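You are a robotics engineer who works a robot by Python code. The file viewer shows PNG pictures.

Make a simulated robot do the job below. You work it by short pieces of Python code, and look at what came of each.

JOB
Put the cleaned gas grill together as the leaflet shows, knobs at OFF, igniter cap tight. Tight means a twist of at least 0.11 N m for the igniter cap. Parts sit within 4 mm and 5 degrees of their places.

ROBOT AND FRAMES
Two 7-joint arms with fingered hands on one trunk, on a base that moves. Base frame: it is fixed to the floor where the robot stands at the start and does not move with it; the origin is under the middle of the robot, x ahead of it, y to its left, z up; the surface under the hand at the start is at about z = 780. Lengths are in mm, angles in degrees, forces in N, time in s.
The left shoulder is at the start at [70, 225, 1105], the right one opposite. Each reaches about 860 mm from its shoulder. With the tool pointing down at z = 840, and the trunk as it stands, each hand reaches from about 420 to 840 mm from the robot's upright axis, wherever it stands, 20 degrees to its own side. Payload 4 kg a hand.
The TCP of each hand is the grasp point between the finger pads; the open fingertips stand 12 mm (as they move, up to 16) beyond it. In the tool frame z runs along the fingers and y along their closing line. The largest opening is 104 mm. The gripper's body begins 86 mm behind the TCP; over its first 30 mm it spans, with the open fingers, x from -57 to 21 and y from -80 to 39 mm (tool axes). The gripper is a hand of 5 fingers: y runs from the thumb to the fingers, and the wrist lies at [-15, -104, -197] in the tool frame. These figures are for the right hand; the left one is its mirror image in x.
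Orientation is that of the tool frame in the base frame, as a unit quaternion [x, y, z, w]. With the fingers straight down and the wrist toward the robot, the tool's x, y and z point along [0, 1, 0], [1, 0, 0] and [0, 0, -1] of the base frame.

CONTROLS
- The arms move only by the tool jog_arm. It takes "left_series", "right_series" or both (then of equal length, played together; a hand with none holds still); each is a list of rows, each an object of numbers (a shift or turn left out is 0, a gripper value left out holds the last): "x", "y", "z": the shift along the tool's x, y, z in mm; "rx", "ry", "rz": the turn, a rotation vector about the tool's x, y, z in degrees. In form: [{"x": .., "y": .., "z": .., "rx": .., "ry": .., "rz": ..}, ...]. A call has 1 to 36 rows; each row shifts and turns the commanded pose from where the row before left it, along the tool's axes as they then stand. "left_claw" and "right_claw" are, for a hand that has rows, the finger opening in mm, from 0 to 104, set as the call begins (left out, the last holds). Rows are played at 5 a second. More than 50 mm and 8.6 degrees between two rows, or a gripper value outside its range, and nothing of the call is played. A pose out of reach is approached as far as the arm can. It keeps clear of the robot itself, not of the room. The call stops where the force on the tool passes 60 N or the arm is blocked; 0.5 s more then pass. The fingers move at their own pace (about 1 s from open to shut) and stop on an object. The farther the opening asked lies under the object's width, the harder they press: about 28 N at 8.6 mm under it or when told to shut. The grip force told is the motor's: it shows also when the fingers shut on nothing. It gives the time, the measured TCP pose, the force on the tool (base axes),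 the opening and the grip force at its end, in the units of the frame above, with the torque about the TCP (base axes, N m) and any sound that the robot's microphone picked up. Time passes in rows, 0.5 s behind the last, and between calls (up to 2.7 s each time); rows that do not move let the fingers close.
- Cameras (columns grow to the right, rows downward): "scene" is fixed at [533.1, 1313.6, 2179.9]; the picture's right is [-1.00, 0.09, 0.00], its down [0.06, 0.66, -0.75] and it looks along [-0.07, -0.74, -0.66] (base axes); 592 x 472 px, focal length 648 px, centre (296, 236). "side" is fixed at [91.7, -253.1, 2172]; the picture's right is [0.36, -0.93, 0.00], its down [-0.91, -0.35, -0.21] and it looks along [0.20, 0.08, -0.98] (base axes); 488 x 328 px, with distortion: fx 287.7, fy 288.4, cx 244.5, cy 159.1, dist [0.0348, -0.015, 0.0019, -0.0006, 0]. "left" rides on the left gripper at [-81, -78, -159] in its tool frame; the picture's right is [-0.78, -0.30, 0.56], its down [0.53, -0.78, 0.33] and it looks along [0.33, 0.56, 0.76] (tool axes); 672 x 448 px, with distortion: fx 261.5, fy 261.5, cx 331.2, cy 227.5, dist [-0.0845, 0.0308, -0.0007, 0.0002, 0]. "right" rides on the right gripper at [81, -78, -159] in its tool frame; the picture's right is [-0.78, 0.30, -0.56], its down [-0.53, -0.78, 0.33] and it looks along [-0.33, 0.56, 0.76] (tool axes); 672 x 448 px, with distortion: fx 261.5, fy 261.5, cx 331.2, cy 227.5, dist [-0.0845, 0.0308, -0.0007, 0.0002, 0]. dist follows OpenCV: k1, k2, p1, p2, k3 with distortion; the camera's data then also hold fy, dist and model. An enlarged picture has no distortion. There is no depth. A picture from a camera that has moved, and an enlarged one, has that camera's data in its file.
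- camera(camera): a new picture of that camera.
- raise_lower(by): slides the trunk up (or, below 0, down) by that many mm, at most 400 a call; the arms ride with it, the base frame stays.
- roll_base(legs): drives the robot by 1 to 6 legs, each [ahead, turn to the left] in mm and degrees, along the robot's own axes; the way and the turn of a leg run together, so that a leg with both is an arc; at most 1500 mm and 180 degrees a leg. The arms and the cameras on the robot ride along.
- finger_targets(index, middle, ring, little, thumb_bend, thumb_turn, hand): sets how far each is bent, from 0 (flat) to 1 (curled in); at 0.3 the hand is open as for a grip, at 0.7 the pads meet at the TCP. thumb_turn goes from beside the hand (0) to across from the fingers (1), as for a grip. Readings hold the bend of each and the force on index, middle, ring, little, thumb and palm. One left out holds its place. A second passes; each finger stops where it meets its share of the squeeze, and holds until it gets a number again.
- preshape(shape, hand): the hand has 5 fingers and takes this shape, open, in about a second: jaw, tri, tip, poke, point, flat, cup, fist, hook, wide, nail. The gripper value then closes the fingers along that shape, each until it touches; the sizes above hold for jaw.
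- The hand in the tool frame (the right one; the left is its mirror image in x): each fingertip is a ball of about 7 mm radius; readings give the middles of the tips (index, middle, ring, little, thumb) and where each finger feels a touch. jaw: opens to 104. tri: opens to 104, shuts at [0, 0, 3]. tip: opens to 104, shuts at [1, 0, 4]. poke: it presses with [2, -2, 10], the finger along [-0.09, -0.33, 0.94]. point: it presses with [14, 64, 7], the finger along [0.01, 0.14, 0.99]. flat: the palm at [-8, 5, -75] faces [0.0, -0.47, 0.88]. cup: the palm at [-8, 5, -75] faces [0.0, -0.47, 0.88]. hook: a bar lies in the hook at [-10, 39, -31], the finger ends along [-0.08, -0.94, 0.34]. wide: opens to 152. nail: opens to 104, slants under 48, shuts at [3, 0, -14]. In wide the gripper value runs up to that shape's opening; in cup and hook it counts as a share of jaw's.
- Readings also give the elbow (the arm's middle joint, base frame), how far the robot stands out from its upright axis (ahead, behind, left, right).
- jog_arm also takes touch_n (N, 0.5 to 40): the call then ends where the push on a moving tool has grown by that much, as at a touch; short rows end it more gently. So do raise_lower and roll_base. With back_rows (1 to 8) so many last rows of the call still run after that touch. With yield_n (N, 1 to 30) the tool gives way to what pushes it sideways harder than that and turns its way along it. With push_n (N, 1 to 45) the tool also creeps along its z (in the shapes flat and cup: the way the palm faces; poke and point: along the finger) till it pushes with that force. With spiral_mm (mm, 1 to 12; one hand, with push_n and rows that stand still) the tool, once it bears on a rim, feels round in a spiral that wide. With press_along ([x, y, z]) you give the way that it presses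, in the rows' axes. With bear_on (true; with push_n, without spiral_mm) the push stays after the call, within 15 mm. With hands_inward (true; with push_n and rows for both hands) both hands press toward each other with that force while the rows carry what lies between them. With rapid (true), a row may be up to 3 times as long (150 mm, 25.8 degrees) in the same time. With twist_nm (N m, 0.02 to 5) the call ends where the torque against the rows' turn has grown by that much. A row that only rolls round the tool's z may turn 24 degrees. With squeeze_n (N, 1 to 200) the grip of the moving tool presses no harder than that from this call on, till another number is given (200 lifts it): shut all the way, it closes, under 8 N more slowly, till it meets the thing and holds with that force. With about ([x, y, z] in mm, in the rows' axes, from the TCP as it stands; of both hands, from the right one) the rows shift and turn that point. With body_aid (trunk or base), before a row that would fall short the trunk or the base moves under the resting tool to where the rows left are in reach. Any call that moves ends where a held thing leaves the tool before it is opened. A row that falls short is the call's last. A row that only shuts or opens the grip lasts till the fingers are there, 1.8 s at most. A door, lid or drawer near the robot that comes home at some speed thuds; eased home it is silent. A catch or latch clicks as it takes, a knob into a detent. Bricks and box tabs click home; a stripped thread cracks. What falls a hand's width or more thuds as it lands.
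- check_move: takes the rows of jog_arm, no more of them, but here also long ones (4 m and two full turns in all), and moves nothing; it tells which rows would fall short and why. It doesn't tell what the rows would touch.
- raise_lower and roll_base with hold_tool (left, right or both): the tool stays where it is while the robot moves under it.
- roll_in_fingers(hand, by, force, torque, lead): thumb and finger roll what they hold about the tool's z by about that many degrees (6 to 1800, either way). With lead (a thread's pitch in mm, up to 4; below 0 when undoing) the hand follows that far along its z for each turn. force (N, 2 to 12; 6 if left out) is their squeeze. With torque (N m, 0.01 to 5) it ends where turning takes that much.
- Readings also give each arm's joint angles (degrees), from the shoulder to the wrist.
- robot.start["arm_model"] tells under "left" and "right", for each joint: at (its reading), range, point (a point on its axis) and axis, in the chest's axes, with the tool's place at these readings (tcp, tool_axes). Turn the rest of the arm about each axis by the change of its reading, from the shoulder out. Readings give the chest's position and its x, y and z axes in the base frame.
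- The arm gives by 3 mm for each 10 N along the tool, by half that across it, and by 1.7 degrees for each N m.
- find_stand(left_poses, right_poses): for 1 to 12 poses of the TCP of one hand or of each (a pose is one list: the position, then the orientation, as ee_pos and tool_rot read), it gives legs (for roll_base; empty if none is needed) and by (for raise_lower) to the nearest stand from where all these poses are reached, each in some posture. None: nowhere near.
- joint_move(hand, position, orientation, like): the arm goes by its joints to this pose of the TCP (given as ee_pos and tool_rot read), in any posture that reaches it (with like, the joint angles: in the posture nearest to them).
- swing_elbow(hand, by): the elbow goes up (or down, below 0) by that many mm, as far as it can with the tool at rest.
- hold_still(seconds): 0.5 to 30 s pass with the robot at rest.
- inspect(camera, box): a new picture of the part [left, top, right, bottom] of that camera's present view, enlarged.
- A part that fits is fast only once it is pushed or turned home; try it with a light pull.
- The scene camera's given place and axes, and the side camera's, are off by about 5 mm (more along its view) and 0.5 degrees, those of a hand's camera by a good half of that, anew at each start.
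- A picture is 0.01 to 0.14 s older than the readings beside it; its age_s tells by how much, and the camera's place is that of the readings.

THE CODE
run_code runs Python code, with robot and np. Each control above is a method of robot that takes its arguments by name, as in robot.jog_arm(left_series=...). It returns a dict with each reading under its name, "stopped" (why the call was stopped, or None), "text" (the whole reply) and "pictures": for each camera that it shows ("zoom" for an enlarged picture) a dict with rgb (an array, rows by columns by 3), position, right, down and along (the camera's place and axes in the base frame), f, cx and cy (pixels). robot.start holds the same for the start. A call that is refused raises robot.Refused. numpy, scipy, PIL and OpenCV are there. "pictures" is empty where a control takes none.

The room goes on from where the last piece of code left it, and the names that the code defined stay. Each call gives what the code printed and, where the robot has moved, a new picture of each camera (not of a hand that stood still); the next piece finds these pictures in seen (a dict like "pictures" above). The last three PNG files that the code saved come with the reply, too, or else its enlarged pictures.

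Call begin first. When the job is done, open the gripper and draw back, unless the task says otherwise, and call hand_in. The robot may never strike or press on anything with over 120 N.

Request:
begin()

```text
The code runs in /workdir/runs/start0.
t: 0.0
left_ee_pos: [552.6, -54.4, 1162.0]
left_tool_rot: [0.707, 0.707, 0.0, 0.0]
left_ft_force: [0.6, -0.1, 0.3]
left_wrist_torque: [-0.01, -0.01, 0.02]
left_finger_gap: 103.5
left_grip_force: 0.0
left_shape: jaw
left_bend: [0.3, 0.3, 0.3, 0.3, 0.3, 0.97]
left_finger forces: [0.0, 0.1, 0.1, 0.0, 0.0, 0.1]
left_fingertips: [[-5.7, 58.3, 3.4], [11.5, 58.3, 4.5], [28.0, 60.1, 0.2], [43.7, 57.1, -18.5], [-0.1, -59.7, 2.7]]
left_joint angles: [99.0, -1.7, -52.6, 76.8, 50.0, -115.2, 59.5]
left_elbow: [392.6, 201.6, 1166.8]
right_ee_pos: [368.0, -488.3, 1187.0]
right_tool_rot: [0.708, 0.707, 0.001, 0.0]
right_ft_force: [-0.3, 0.3, 0.3]
right_wrist_torque: [0.01, -0.01, -0.02]
right_finger_gap: 103.7
right_grip_force: 0.1
right_shape: jaw
right_bend: [0.3, 0.3, 0.3, 0.3, 0.3, 0.97]
right_finger forces: [0.0, 0.0, 0.0, 0.0, 0.1, 0.0]
right_fingertips: [[6.2, 57.8, 2.2], [-11.3, 59.1, 4.4], [-28.4, 59.3, -0.1], [-43.0, 57.0, -18.5], [-0.8, -59.4, 1.9]]
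right_joint angles: [16.0, 94.0, 36.7, 100.7, 96.8, -104.7, 13.6]
right_elbow: [78.1, -550.9, 1144.7]
trunk travel left (down, up): [-600.0, 340.0]
robot x, y, heading: [2.2, -2.4, -0.2]
stands out: [628.0, 270.0, 308.0, 614.0]
chest position: [0.8, 0.3, 1104.6]
chest axes: [[1.0, 0.0, -0.0002], [0.0, 1.0, 0.0002], [0.0002, -0.0002, 1.0]]
at 0 s; pictures: scene, right, left, side
```

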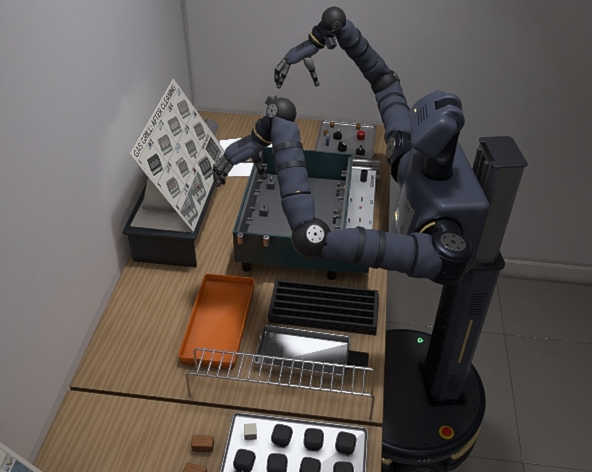

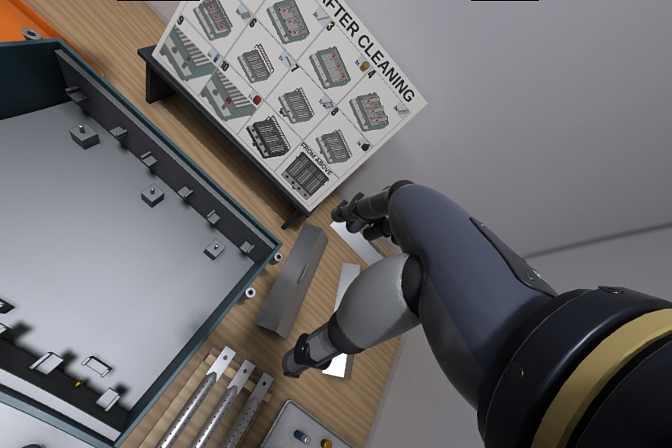

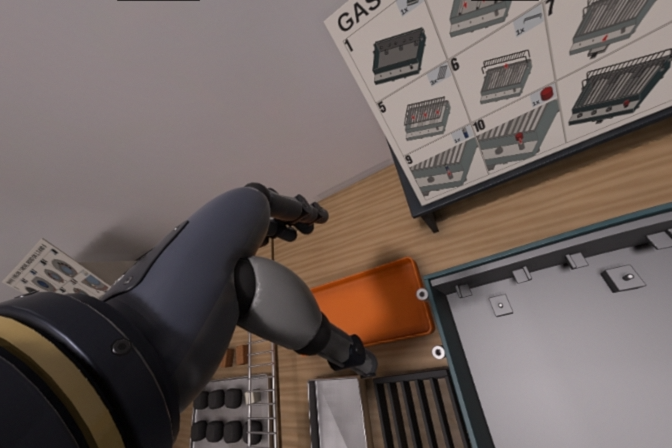

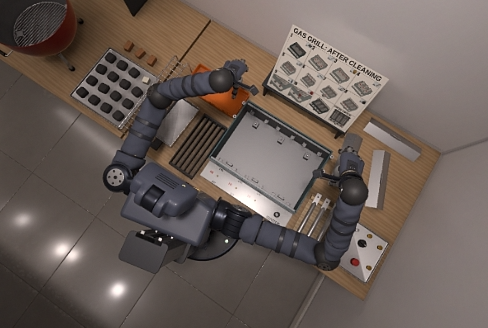

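```python
print(robot.start.keys())
for k,v in robot.start['pictures'].items():
    print(k,{a:b for a,b in v.items() if a!='rgb'})
print(robot.start['arm_model'])
r=robot.inspect(camera='side',box=[255,15,400,140])
r=robot.inspect(camera='right',box=[140,0,440,225])
r=robot.inspect(camera='left',box=[320,0,672,235])
print(r['text'])
```

```text
dict_keys(['stopped', 'text', 't', 'left_ee_pos', 'left_tool_rot', 'left_ft_force', 'left_wrist_torque', 'left_finger_gap', 'left_grip_force', 'left_shape', 'left_bend', 'left_finger forces', 'left_fingertips', 'left_joint angles', 'left_elbow', 'right_ee_pos', 'right_tool_rot', 'right_ft_force', 'right_wrist_torque', 'right_finger_gap', 'right_grip_force', 'right_shape', 'right_bend', 'right_finger forces', 'right_fingertips', 'right_joint angles', 'right_elbow', 'trunk travel left (down, up)', 'robot x, y, heading', 'stands out', 'chest position', 'chest axes', 'pictures', 'arm_model'])
scene {'position': array([ 533.1, 1313.6, 2179.9]), 'right': array([-0.9961,  0.0879,  0.    ]), 'down': array([ 0.0584,  0.6623, -0.7469]), 'along': array([-0.0656, -0.744 , -0.6649]), 'f': 648.4, 'cx': 296.0, 'cy': 236.0, 'age_s': 0.104}
right {'position': array([ 289.5, -406. , 1347. ]), 'right': array([ 0.2957, -0.777 ,  0.5558]), 'down': array([-0.7776, -0.5337, -0.3325]), 'along': array([ 0.5549, -0.3339, -0.7619]), 'f': 261.5, 'cx': 331.2, 'cy': 227.5, 'fy': 261.5, 'dist': array([-0.0845,  0.0308, -0.0007,  0.0002,  0.    ]), 'model': 'radial', 'age_s': 0.118}
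left {'position': array([ 473.3, -135. , 1321.5]), 'right': array([-0.2959, -0.7761, -0.5567]), 'down': array([-0.7776,  0.5343, -0.3315]), 'along': array([ 0.5548,  0.3348, -0.7617]), 'f': 261.5, 'cx': 331.2, 'cy': 227.5, 'fy': 261.5, 'dist': array([-0.0845,  0.0308, -0.0007,  0.0002,  0.    ]), 'model': 'radial', 'age_s': 0.104}
side {'position': array([  91.7, -253.1, 2172. ]), 'right': array([ 0.3587, -0.9334,  0.    ]), 'down': array([-0.9128, -0.3508, -0.2092]), 'along': array([ 0.1953,  0.0751, -0.9779]), 'f': 287.7, 'cx': 244.5, 'cy': 159.1, 'fy': 288.4, 'dist': array([ 0.0348, -0.015 ,  0.0019, -0.0006,  0.    ]), 'model': 'radial', 'age_s': 0.121}
{'left': {'at': [99.0, -1.67, -52.63, 76.78, 49.98, -115.17, 59.5], 'range': [[-66.0, 170.0], [-23.0, 147.0], [-147.0, 147.0], [2.0, 144.0], [-164.0, 164.0], [-115.0, 115.0], [-172.0, 172.0]], 'point': [[69.8, 155.3, 0.0], [69.8, 225.3, 0.0], [167.6, 222.4, 15.5], [393.2, 199.8, 63.6], [424.0, 125.5, 125.1], [447.4, -38.9, 254.9], [480.5, -38.9, 211.0]], 'axis': [[0.0, -1.0, 0.0002], [-0.1567, 0.0002, 0.9876], [-0.9872, 0.0291, -0.1566], [0.1071, -0.6069, -0.7875], [-0.1109, 0.7799, -0.6161], [-0.6878, -0.5077, -0.5188], [-0.6021, -0.0002, 0.7984]], 'slides': [False, False, False, False, False, False, False], 'tcp': [551.9, -53.9, 57.7], 'tool_axes': [[-0.0002, 1.0, 0.0001], [1.0, 0.0002, 0.0004], [0.0004, 0.0001, -1.0]]}, 'right': {'at': [16.03, 94.01, 36.71, 100.74, 96.79, -104.67, 13.57], 'range': [[-66.0, 170.0], [-23.0, 147.0], [-147.0, 147.0], [2.0, 144.0], [-164.0, 164.0], [-115.0, 115.0], [-172.0, 172.0]], 'point': [[69.8, -154.7, 0.1], [69.8, -224.7, 0.1], [67.9, -323.5, 6.8], [75.6, -553.1, 38.2], [136.8, -550.0, 118.7], [263.0, -502.1, 280.7], [296.1, -502.2, 236.7]], 'axis': [[0.0, -1.0, 0.0002], [-0.9611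, -0.0001, -0.2764], [-0.0193, -0.9975, 0.0674], [-0.7955, 0.0561, 0.6033], [0.5986, 0.2271, 0.7682], [0.1873, -0.9721, 0.1414], [0.6019, -0.0002, -0.7986]], 'slides': [False, False, False, False, False, False, False], 'tcp': [367.5, -487.2, 83.4], 'tool_axes': [[0.0, 1.0, -0.0003], [1.0, 0.0, 0.0001], [0.0001, -0.0003, -1.0]]}}
1.80 times; it has an f, cx and cy of its own
at 0 s; pictures: 002_zoom.png, 003_zoom.png, 004_zoom.png
```

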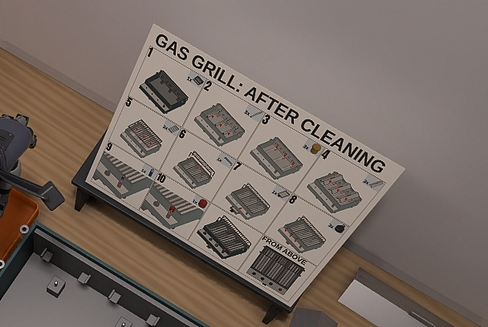

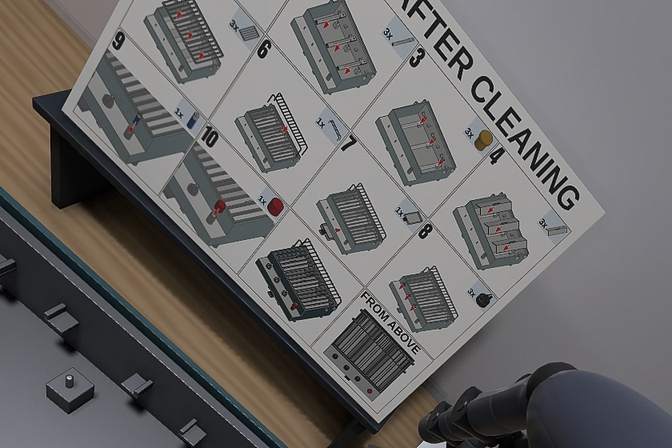

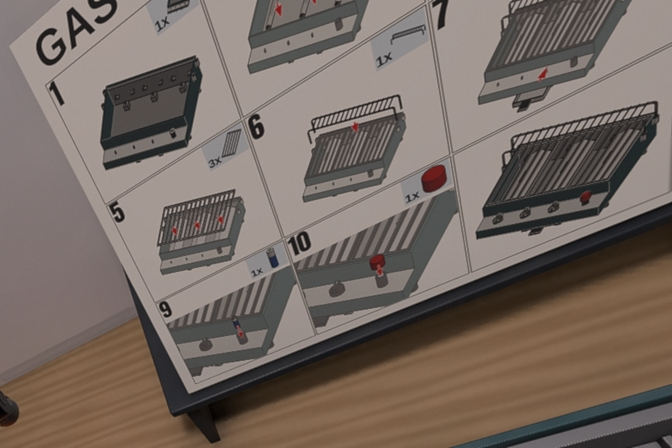

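```python
import cv2, json
from PIL import Image, ImageDraw
from scipy.spatial.transform import Rotation as Rot
np.set_printoptions(precision=2,suppress=True,linewidth=160)
def camR(p): return np.array([p['right'],p['down'],p['along']],float)
def camK(p): return np.array([[p['f'],0,p['cx']],[0,p.get('fy',p['f']),p['cy']],[0,0,1]],float)
def camD(p): return np.array(p['dist'],float) if p.get('dist') is not None else np.zeros(5)
def proj(p,X):
    X=np.atleast_2d(np.array(X,float)); C=(X-np.array(p['position']))@camR(p).T
    x=C[:,0]/C[:,2];y=C[:,1]/C[:,2];k1,k2,p1,p2,k3=camD(p);r2=x*x+y*y
    q=1+k1*r2+k2*r2*r2+k3*r2**3
    xd=x*q+2*p1*x*y+p2*(r2+2*x*x);yd=y*q+p1*(r2+2*y*y)+2*p2*x*y
    return np.stack([p['f']*xd+p['cx'],p.get('fy',p['f'])*yd+p['cy']],1)
def ray(p,uv):
    n=cv2.undistortPointsIter(np.array([[uv]],float),camK(p),camD(p),None,None,(3,50,1e-9))[0,0]
    d=camR(p).T@np.array([n[0],n[1],1.]);return np.array(p['position'],float),d/np.linalg.norm(d)
def onz(p,uv,z):
    o,d=ray(p,uv);return o+d*(z-o[2])/d[2]
def onplane(p,uv,P0,n):
    o,d=ray(p,uv);return o+d*np.dot(np.array(P0)-o,n)/np.dot(d,n)
def tri(*obs):
    A=np.zeros((3,3));b=np.zeros(3);rs=[]
    for p,uv in obs:
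        o,d=ray(p,uv);M=np.eye(3)-np.outer(d,d);A+=M;b+=M@o;rs.append((o,M))
    X=np.linalg.solve(A,b);return X,[round(float(np.linalg.norm(M@(X-o))),1) for o,M in rs]
def save(a,name): Image.fromarray(a).save(name)
def zoom(cam,box): return robot.inspect(camera=cam,box=[int(b) for b in box])['pictures']['zoom']
def zc(cam,u,v,w=112):
    W,H={'left':(672,448),'right':(672,448),'scene':(592,472),'side':(488,328)}[cam]
    h=w*H/W;l=min(max(u-w/2,0),W-w);t=min(max(v-h/2,0),H-h)
    return zoom(cam,[l,t,l+w,t+h])
def upright(z,ang,sc=1.0):
    return np.array(Image.fromarray(z['rgb']).rotate(ang,resample=Image.BICUBIC,expand=True))
S0=robot.start['pictures']
a=zc('right',292,25,112);b=zc('right',337,66,112);c=zc('right',378,110,112)
for i,z in enumerate([a,b,c]): save(upright(z,35),f'p{i}.png')
print({k:v for k,v in a.items() if k!='rgb'})
```

```text
{'position': array([ 289.5, -406. , 1347. ]), 'right': array([ 0.3 , -0.78,  0.56]), 'down': array([-0.78, -0.53, -0.33]), 'along': array([ 0.55, -0.33, -0.76]), 'f': 1423.4, 'cx': 561.5, 'cy': 1305.6, 'age_s': 0.118}
at 0 s; pictures: p0.png, p1.png, p2.png
```

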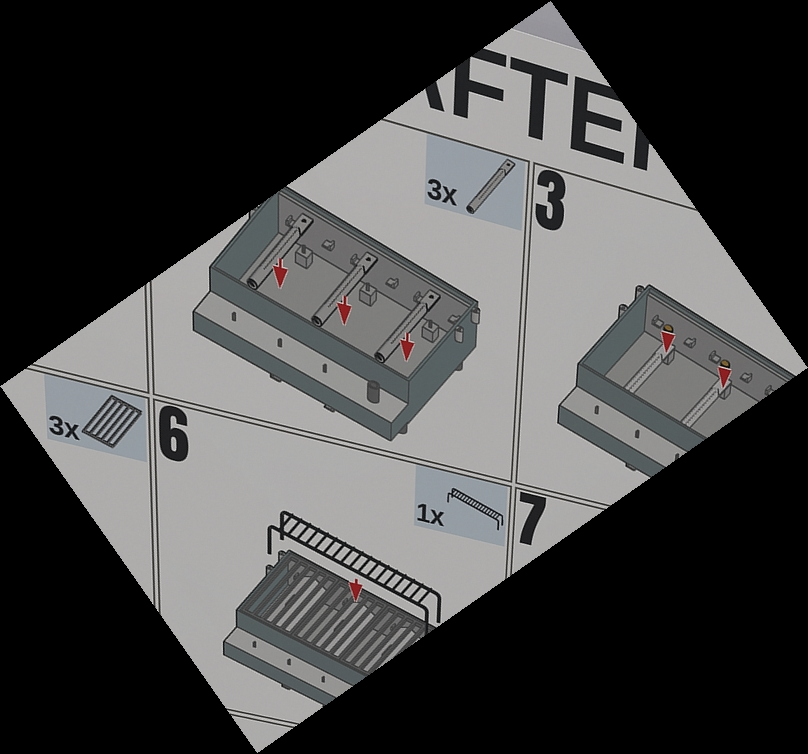

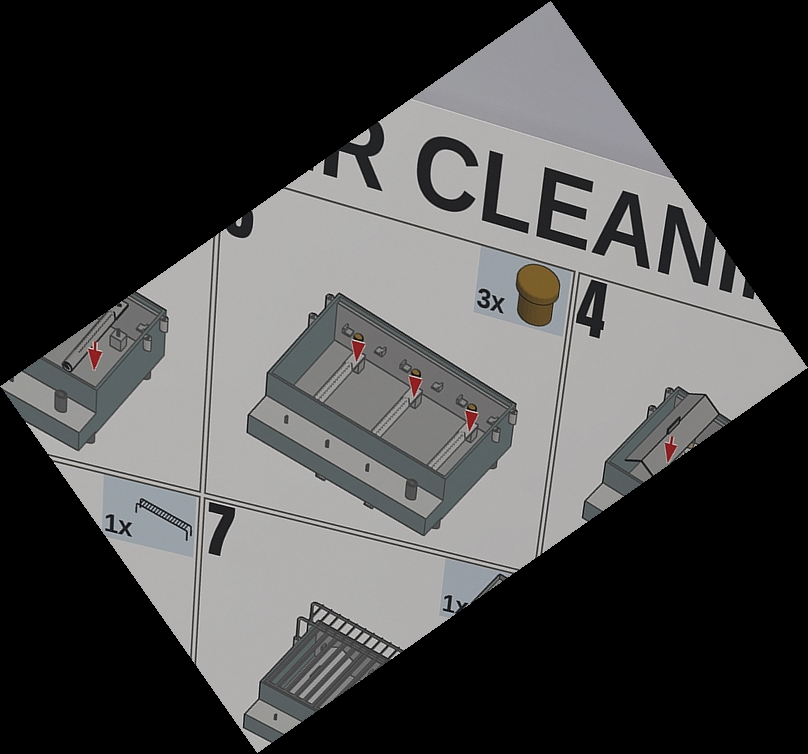

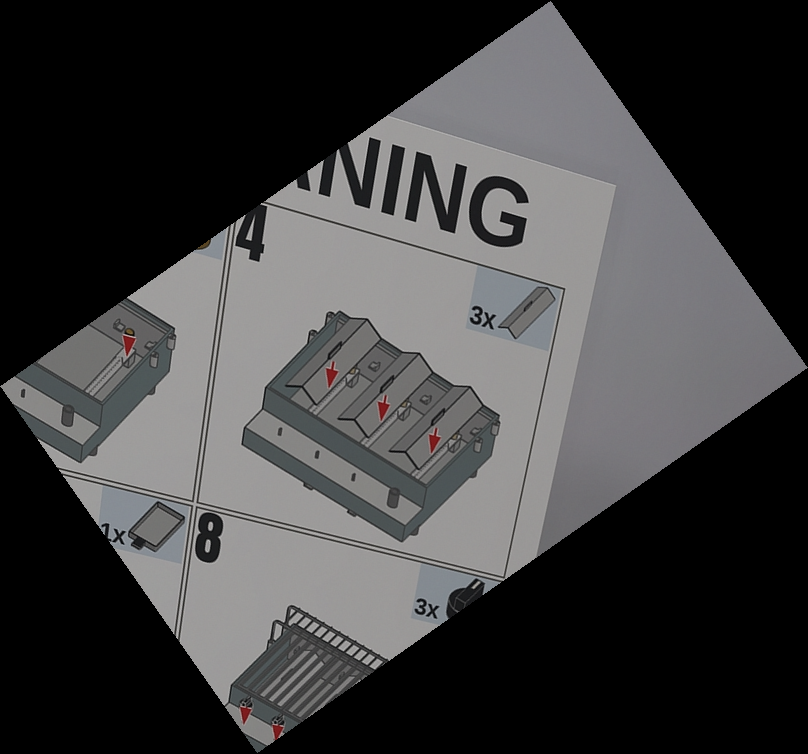

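```python
a=zc('right',300,105,90);b=zc('right',338,145,90);c=zc('right',307,175,90)
for i,z in enumerate([a,b,c]): save(upright(z,45),f'p{i}.png')
```

```text
at 0 s; pictures: p0.png, p1.png, p2.png
```

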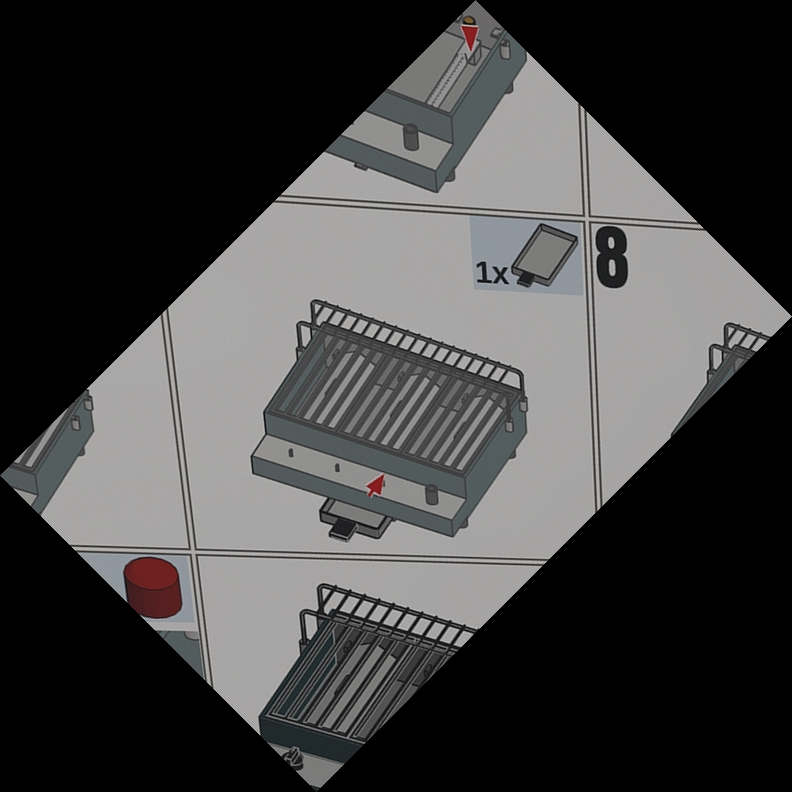

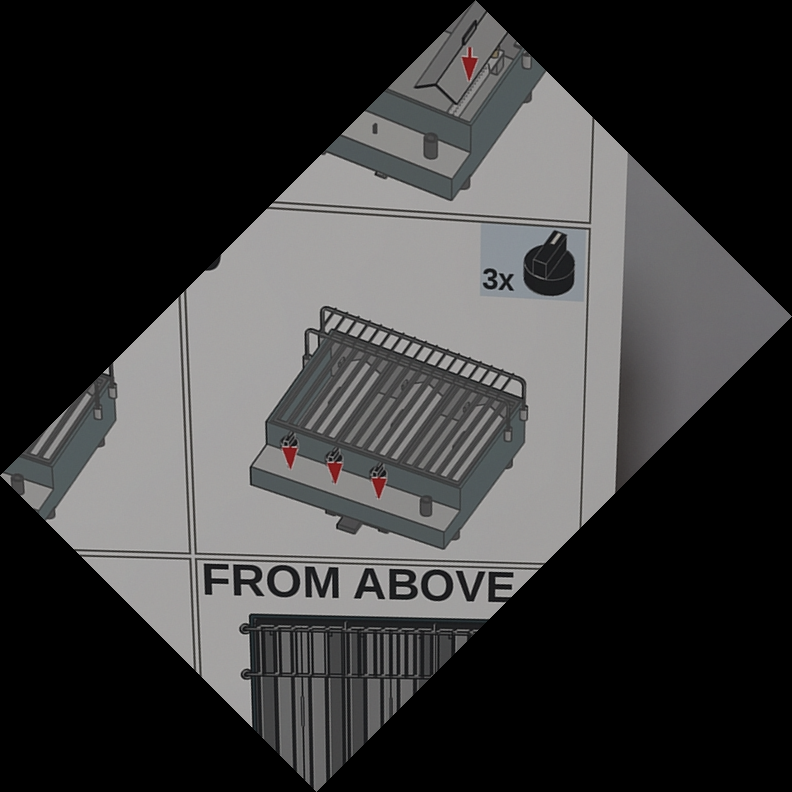

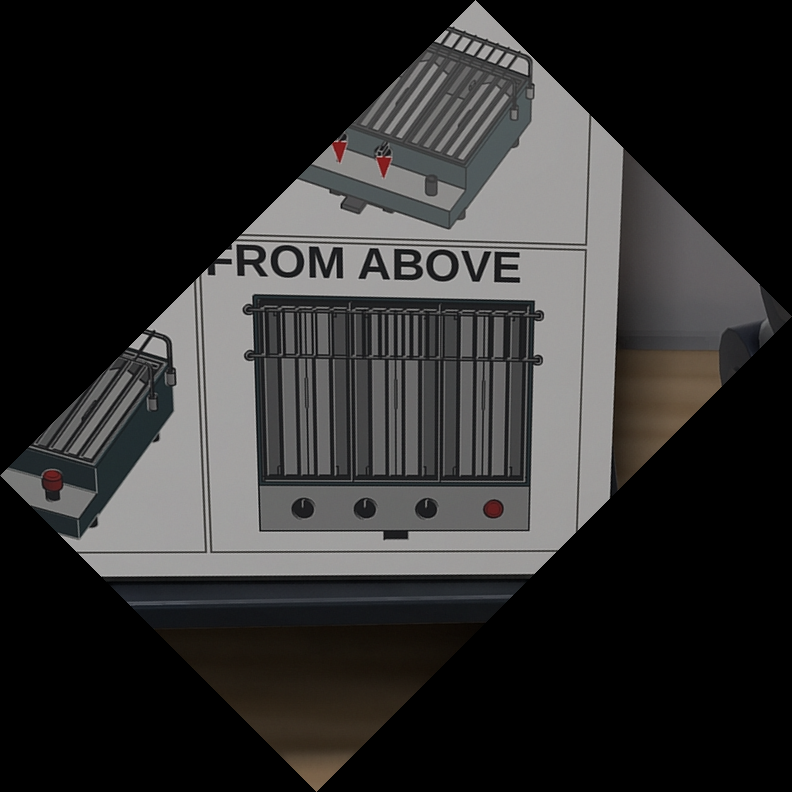

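```python
a=zc('left',445,165,112);b=zc('left',520,130,112);c=zc('left',620,85,112)
for i,z in enumerate([a,b,c]): save(z['rgb'],f'q{i}.png')
```

```text
at 0 s; pictures: q0.png, q1.png, q2.png
```

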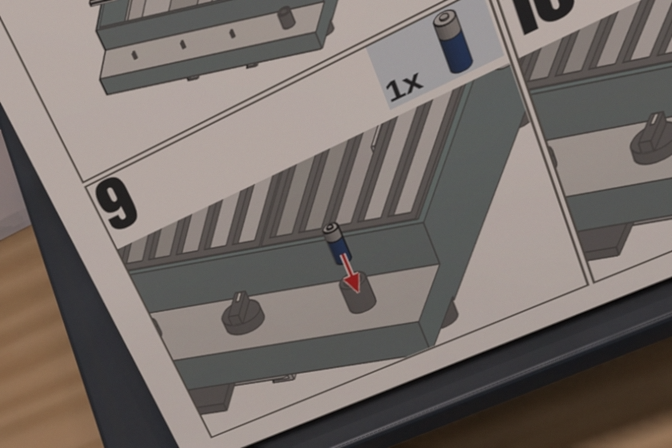

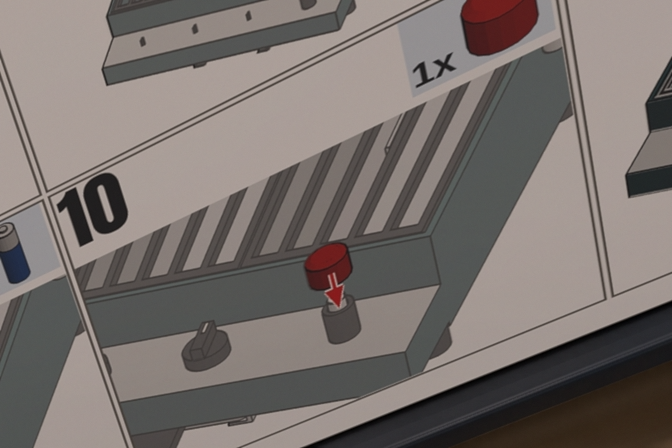

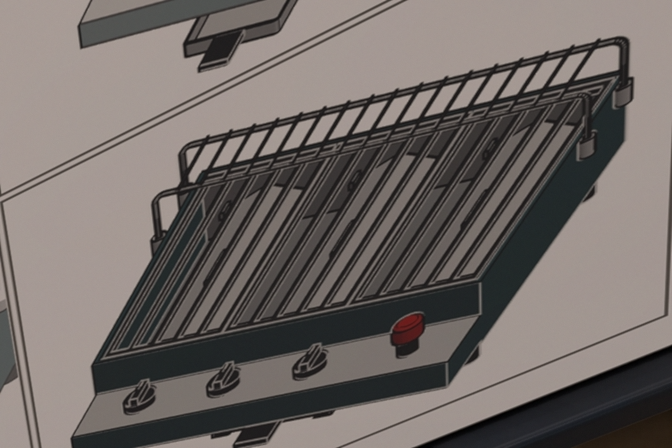

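```python
a=zc('left',400,45,112);b=zc('left',425,110,100);c=zc('left',505,65,112)
for i,z in enumerate([a,b,c]): save(z['rgb'],f'r{i}.png')
```

```text
at 0 s; pictures: r0.png, r1.png, r2.png
```

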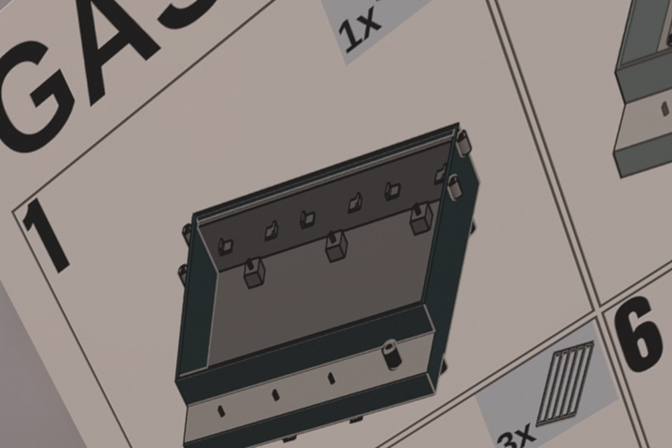

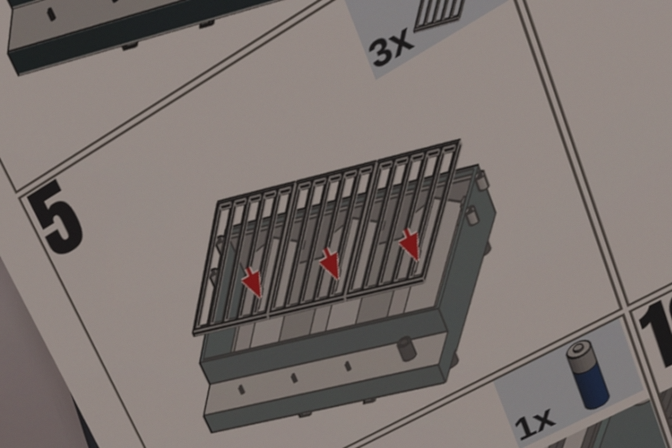

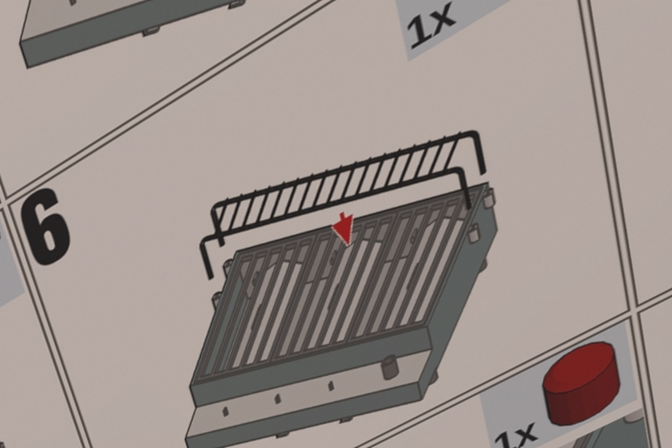

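```python
a=zoom('side',[280,110,440,300]);b=zoom('side',[190,95,350,240]);c=zoom('side',[110,50,270,190])
for i,z in enumerate([a,b,c]): save(z['rgb'],f'r{i}.png')
```

```text
at 0 s; pictures: r0.png, r1.png, r2.png
```

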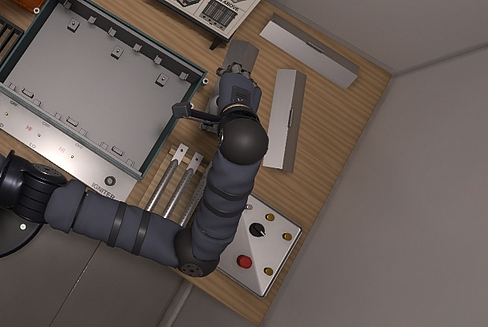

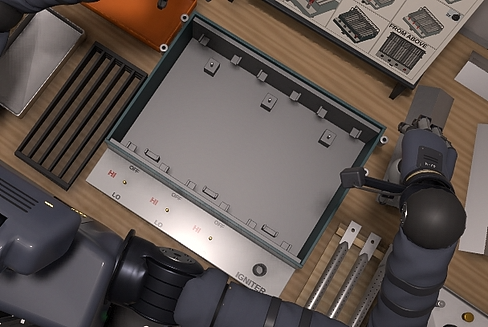

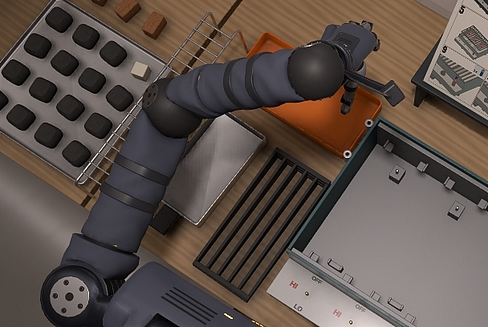

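```python
a=zoom('scene',[300,105,400,185]);b=zoom('scene',[220,140,400,285]);c=zoom('scene',[170,260,400,430])
for i,z in enumerate([a,b,c]): save(z['rgb'],f's{i}.png')
```

```text
at 0 s; pictures: s0.png, s1.png, s2.png
```

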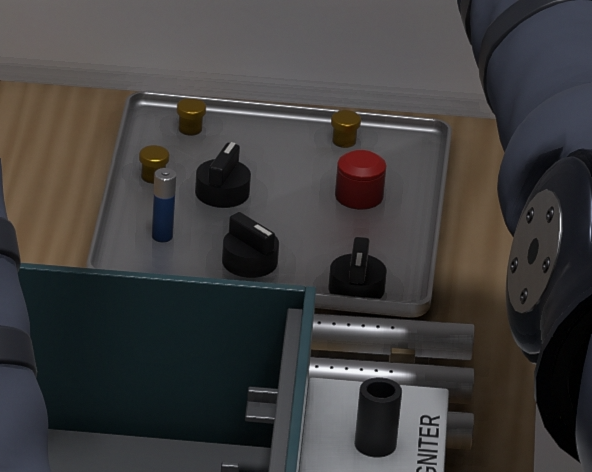

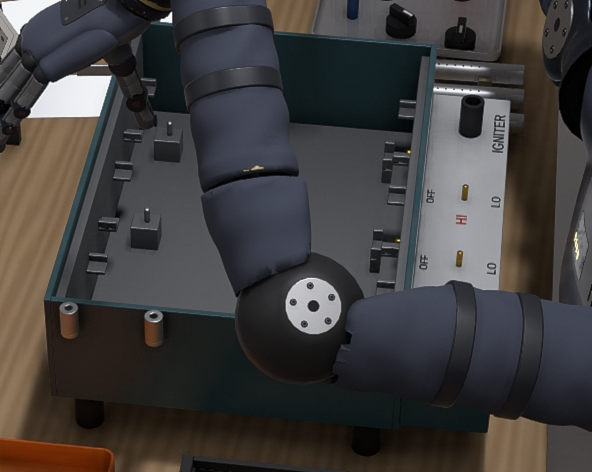

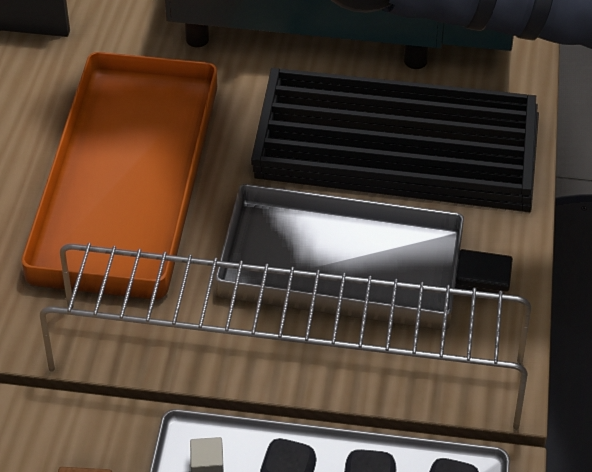

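```python
a=zoom('right',[140,330,340,448]);b=zoom('right',[0,290,200,448]);c=zoom('right',[180,200,380,390])
for i,z in enumerate([a,b,c]): save(z['rgb'],f't{i}.png')
```

```text
at 0 s; pictures: t0.png, t1.png, t2.png
```

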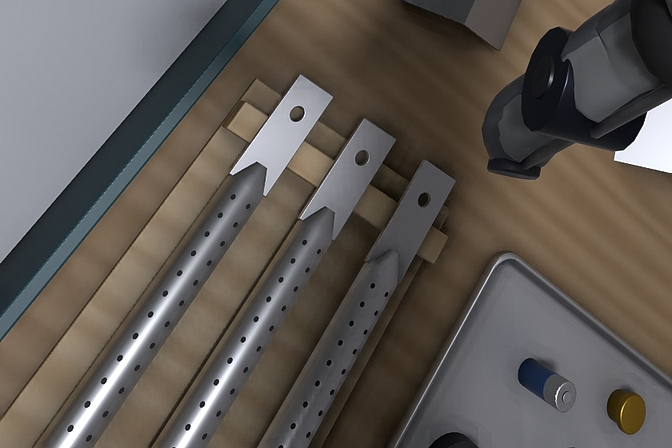

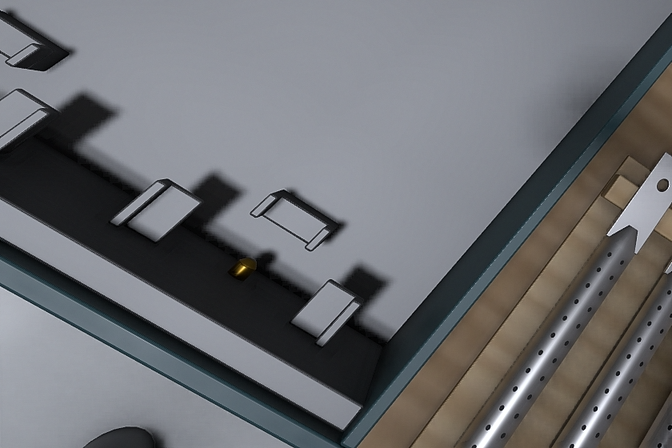

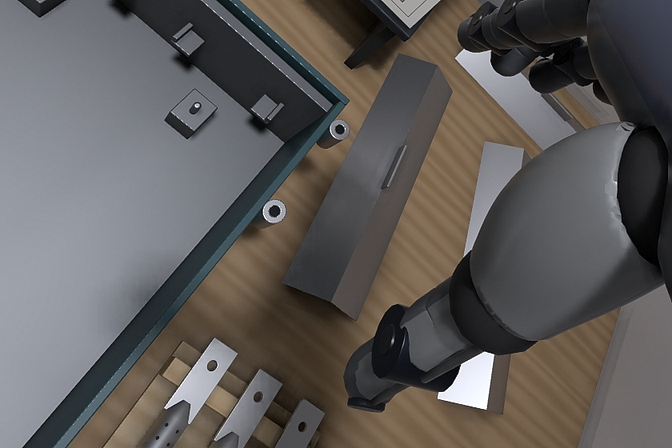

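```python
def ortho(p,z,xr,yr,s=1.0,grid=50,bright=1.0):
    # top view: image up = +x, image left = +y ; s px per mm
    xs=np.arange(xr[1],xr[0],-1/s);ys=np.arange(yr[1],yr[0],-1/s)
    Y,X=np.meshgrid(ys,xs);P=np.stack([X.ravel(),Y.ravel(),np.full(X.size,z)],1)
    uv=proj(p,P).astype(np.float32)
    C=(P-np.array(p['position']))@camR(p).T
    bad=(C[:,2]<=0)|(np.hypot(C[:,0],C[:,1])>2.0*C[:,2]);uv[bad]=-10
    im=cv2.remap(p['rgb'],uv[:,0].reshape(X.shape),uv[:,1].reshape(X.shape),cv2.INTER_CUBIC)
    if bright!=1: im=(255*(im/255.)**(1/bright)).astype(np.uint8)
    im=np.ascontiguousarray(im)
    if grid:
        ov=im.copy()
        for x in np.arange(np.ceil(xr[0]/grid)*grid,xr[1],grid):
            r=int(round((xr[1]-x)*s));cv2.line(ov,(0,r),(im.shape[1],r),(0,255,0),1)
        for y in np.arange(np.ceil(yr[0]/grid)*grid,yr[1],grid):
            c=int(round((yr[1]-y)*s));cv2.line(ov,(c,0),(c,im.shape[0]),(0,255,0),1)
        im=cv2.addWeighted(ov,0.3,im,0.7,0)
        for x in np.arange(np.ceil(xr[0]/grid)*grid,xr[1],grid):
            r=int(round((xr[1]-x)*s));cv2.putText(im,str(int(x)),(0,r-2),0,0.38,(255,255,0),1)
        for y in np.arange(np.ceil(yr[0]/grid)*grid,yr[1],grid):
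            c=int(round((yr[1]-y)*s));cv2.putText(im,str(int(y)),(c+2,10),0,0.38,(255,255,0),1)
    return im
zs=zoom('side',[110,20,450,310])
save(ortho(zs,780,(150,1000),(-950,600),0.8,100,1.3),'a.png')
zs2=zoom('scene',[100,90,420,440])
save(ortho(zs2,780,(150,1000),(-950,600),0.8,100,1.3),'b.png')
R_,L_,SC,SD=S0['right'],S0['left'],S0['scene'],S0['side']
print('socket L rear',tri((L_,(422,294)),(SC,(240,237))))
print('socket L front',tri((L_,(438,352)),(SC,(267,239))))
print('stud L',tri((L_,(501,305)),(R_,(83,126))))
print('stud M',tri((L_,(628,277)),(R_,(152,190))))
print('stud M',tri((L_,(628,277)),(R_,(83,126))))
```

```text
socket L rear (array([566.07, -65.49, 954.44]), [4.9, 4.9])
socket L front (array([491.76, -49.91, 956.19]), [3.3, 3.3])
stud L (array([ 514.92, -143.92,  882.36]), [0.8, 0.8])
stud M (array([ 485.05, -280.16,  877.61]), [0.7, 0.7])
stud M (array([ 466.63, -226.18, 1016.9 ]), [17.2, 17.2])
at 0 s; pictures: a.png, b.png
```

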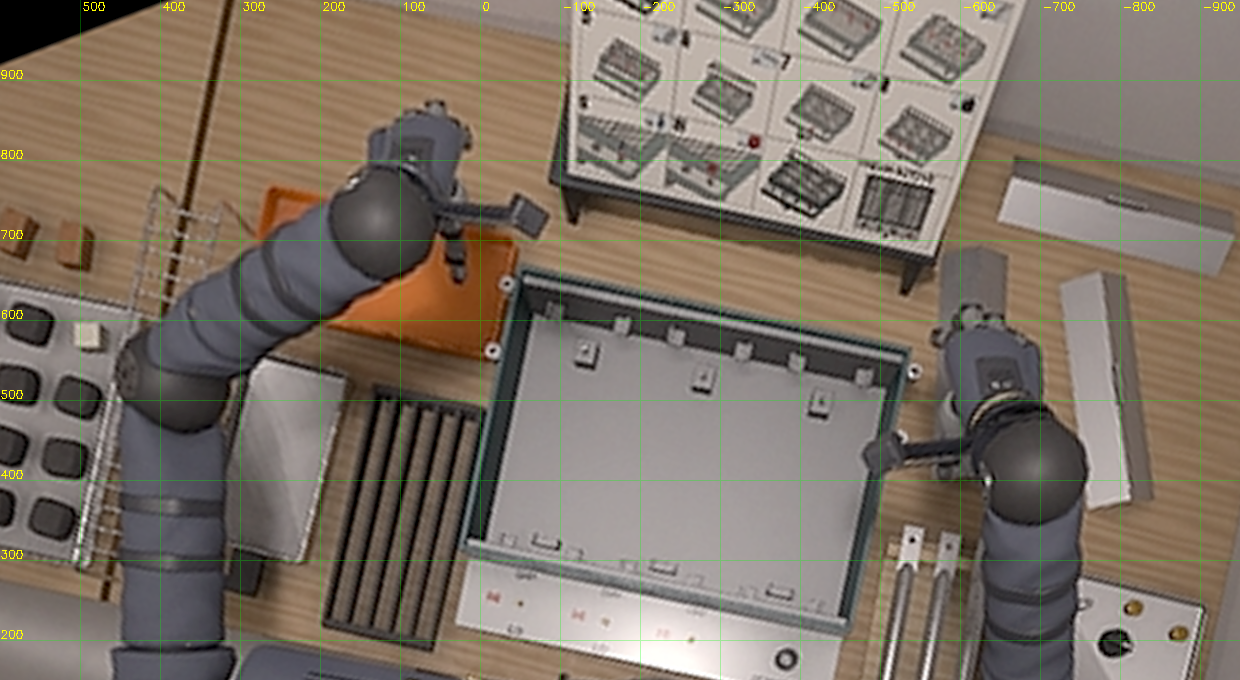

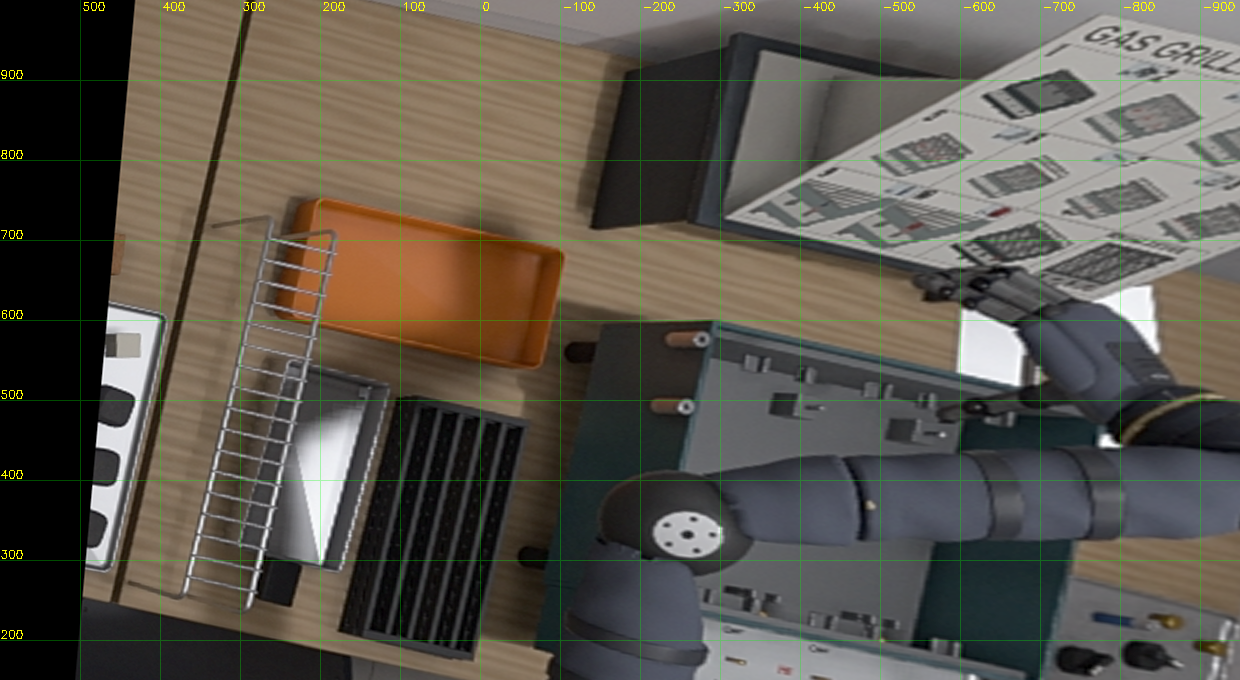

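```python
TH=np.radians(-12.4); G0=np.array([485.,-280.,0])
def setG(th,g0):
    global TH,G0,GR
    TH=th;G0=np.array(g0,float);GR=np.array([[np.cos(TH),-np.sin(TH),0],[np.sin(TH),np.cos(TH),0],[0,0,1]])
setG(TH,G0)
def g2b(p): return np.array(p,float)@GR.T+G0
def b2g(p): return (np.array(p,float)-G0)@GR
def gortho(p,z,ur,vr,s=1.0,grid=50,bright=1.0):
    q=dict(p);q['position']=b2g(p['position'])
    for k in('right','down','along'): q[k]=np.array(p[k])@GR
    return ortho(q,z,ur,vr,s,grid,bright)
def gz(p,uv,z): return b2g(onz(p,uv,z))
def gtri(*o):
    X,e=tri(*o);return b2g(X),e
save(gortho(S0['side'],780,(-1100,700),(-1100,1100),0.5,100,1.3),'a.png')
save(gortho(S0['scene'],780,(-1100,700),(-1100,1100),0.5,100,1.3),'b.png')
print(b2g([2.2,-2.4,0]))
```

```text
[-531.15  167.45    0.  ]
at 0 s; pictures: a.png, b.png
```

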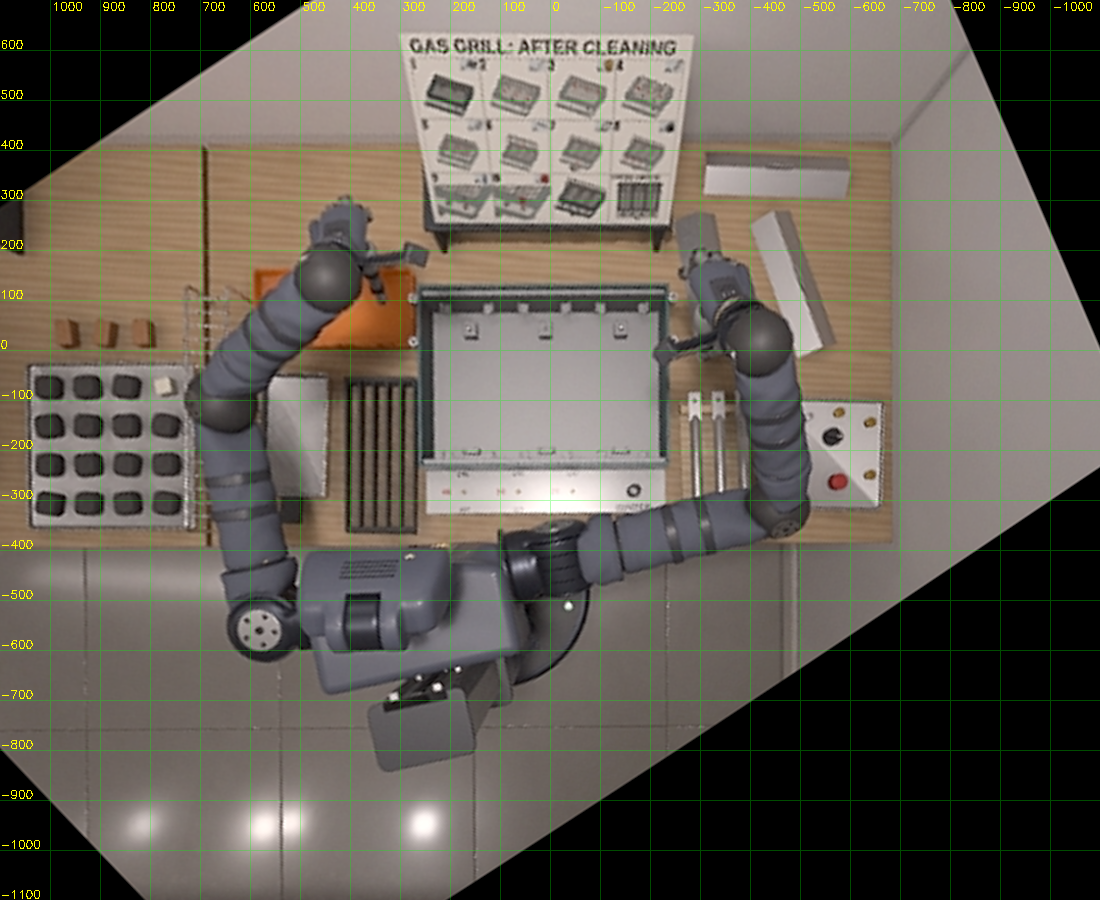

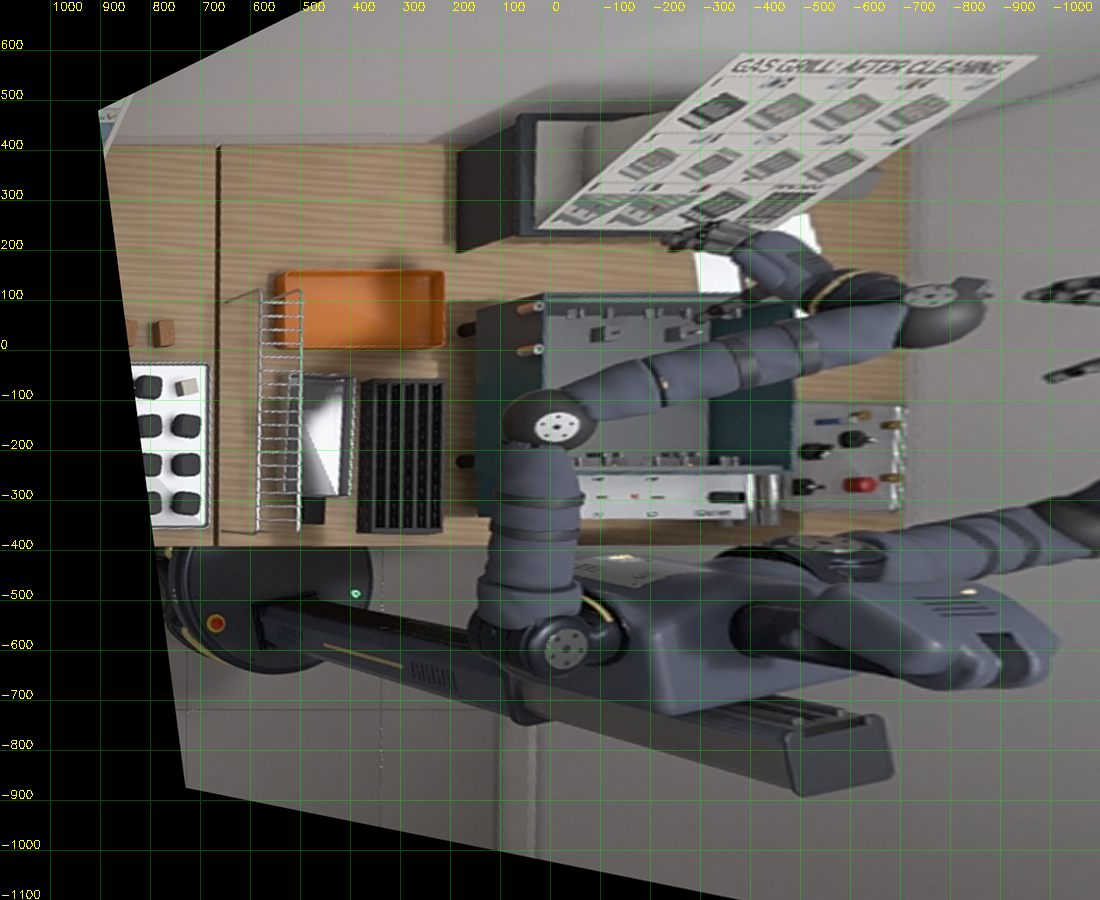

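```python
ST=dict(robot.start)
def upd(r):
    for k,v in r.items():
        if k not in('pictures',): ST[k]=v
    return r
r=upd(robot.roll_base(legs=[[-230,0],[0,-12.3]]))
print(r['text'])
```

```text
t: 2.9
left_ee_pos: [296.3, -172.6, 1162.6]
left_tool_rot: [0.78, 0.625, 0.001, -0.001]
left_ft_force: [-0.1, 0.0, 0.4]
left_wrist_torque: [-0.01, -0.03, 0.02]
left_finger_gap: 103.5
left_grip_force: 0.1
left_shape: jaw
left_bend: [0.3, 0.3, 0.3, 0.3, 0.3, 0.97]
left_finger forces: [0.0, 0.0, 0.0, 0.1, 0.0, 0.0]
left_fingertips: [[-5.7, 58.3, 3.4], [11.5, 58.3, 4.5], [28.0, 60.1, 0.2], [43.7, 57.1, -18.5], [-0.1, -59.7, 2.7]]
left_joint angles: [99.0, -1.6, -52.6, 76.8, 50.0, -115.2, 59.4]
left_elbow: [195.8, 109.0, 1167.5]
right_ee_pos: [22.6, -554.5, 1186.4]
right_tool_rot: [0.78, 0.625, 0.0, 0.001]
right_ft_force: [-0.3, 0.1, -0.7]
right_wrist_torque: [-0.01, 0.0, 0.01]
right_finger_gap: 103.6
right_grip_force: 0.2
right_shape: jaw
right_bend: [0.3, 0.3, 0.3, 0.3, 0.3, 0.97]
right_finger forces: [0.0, 0.0, 0.0, 0.1, 0.1, 0.1]
right_fingertips: [[6.2, 57.8, 2.2], [-11.3, 59.1, 4.4], [-28.4, 59.3, -0.1], [-43.0, 57.0, -18.5], [-0.8, -59.4, 1.9]]
right_joint angles: [16.1, 93.9, 36.7, 100.8, 96.8, -104.8, 13.6]
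right_elbow: [-275.3, -557.1, 1143.2]
trunk travel left (down, up): [-600.0, 340.0]
robot x, y, heading: [-230.7, 3.6, -12.3]
stands out: [628.0, 270.0, 308.0, 614.0]
chest position: [-231.1, -0.5, 1105.5]
chest axes: [[0.9763, -0.2166, 0.0], [0.2166, 0.9763, 0.0006], [-0.0001, -0.0006, 1.0]]
at 3 s; pictures: scene, right, left, side
```

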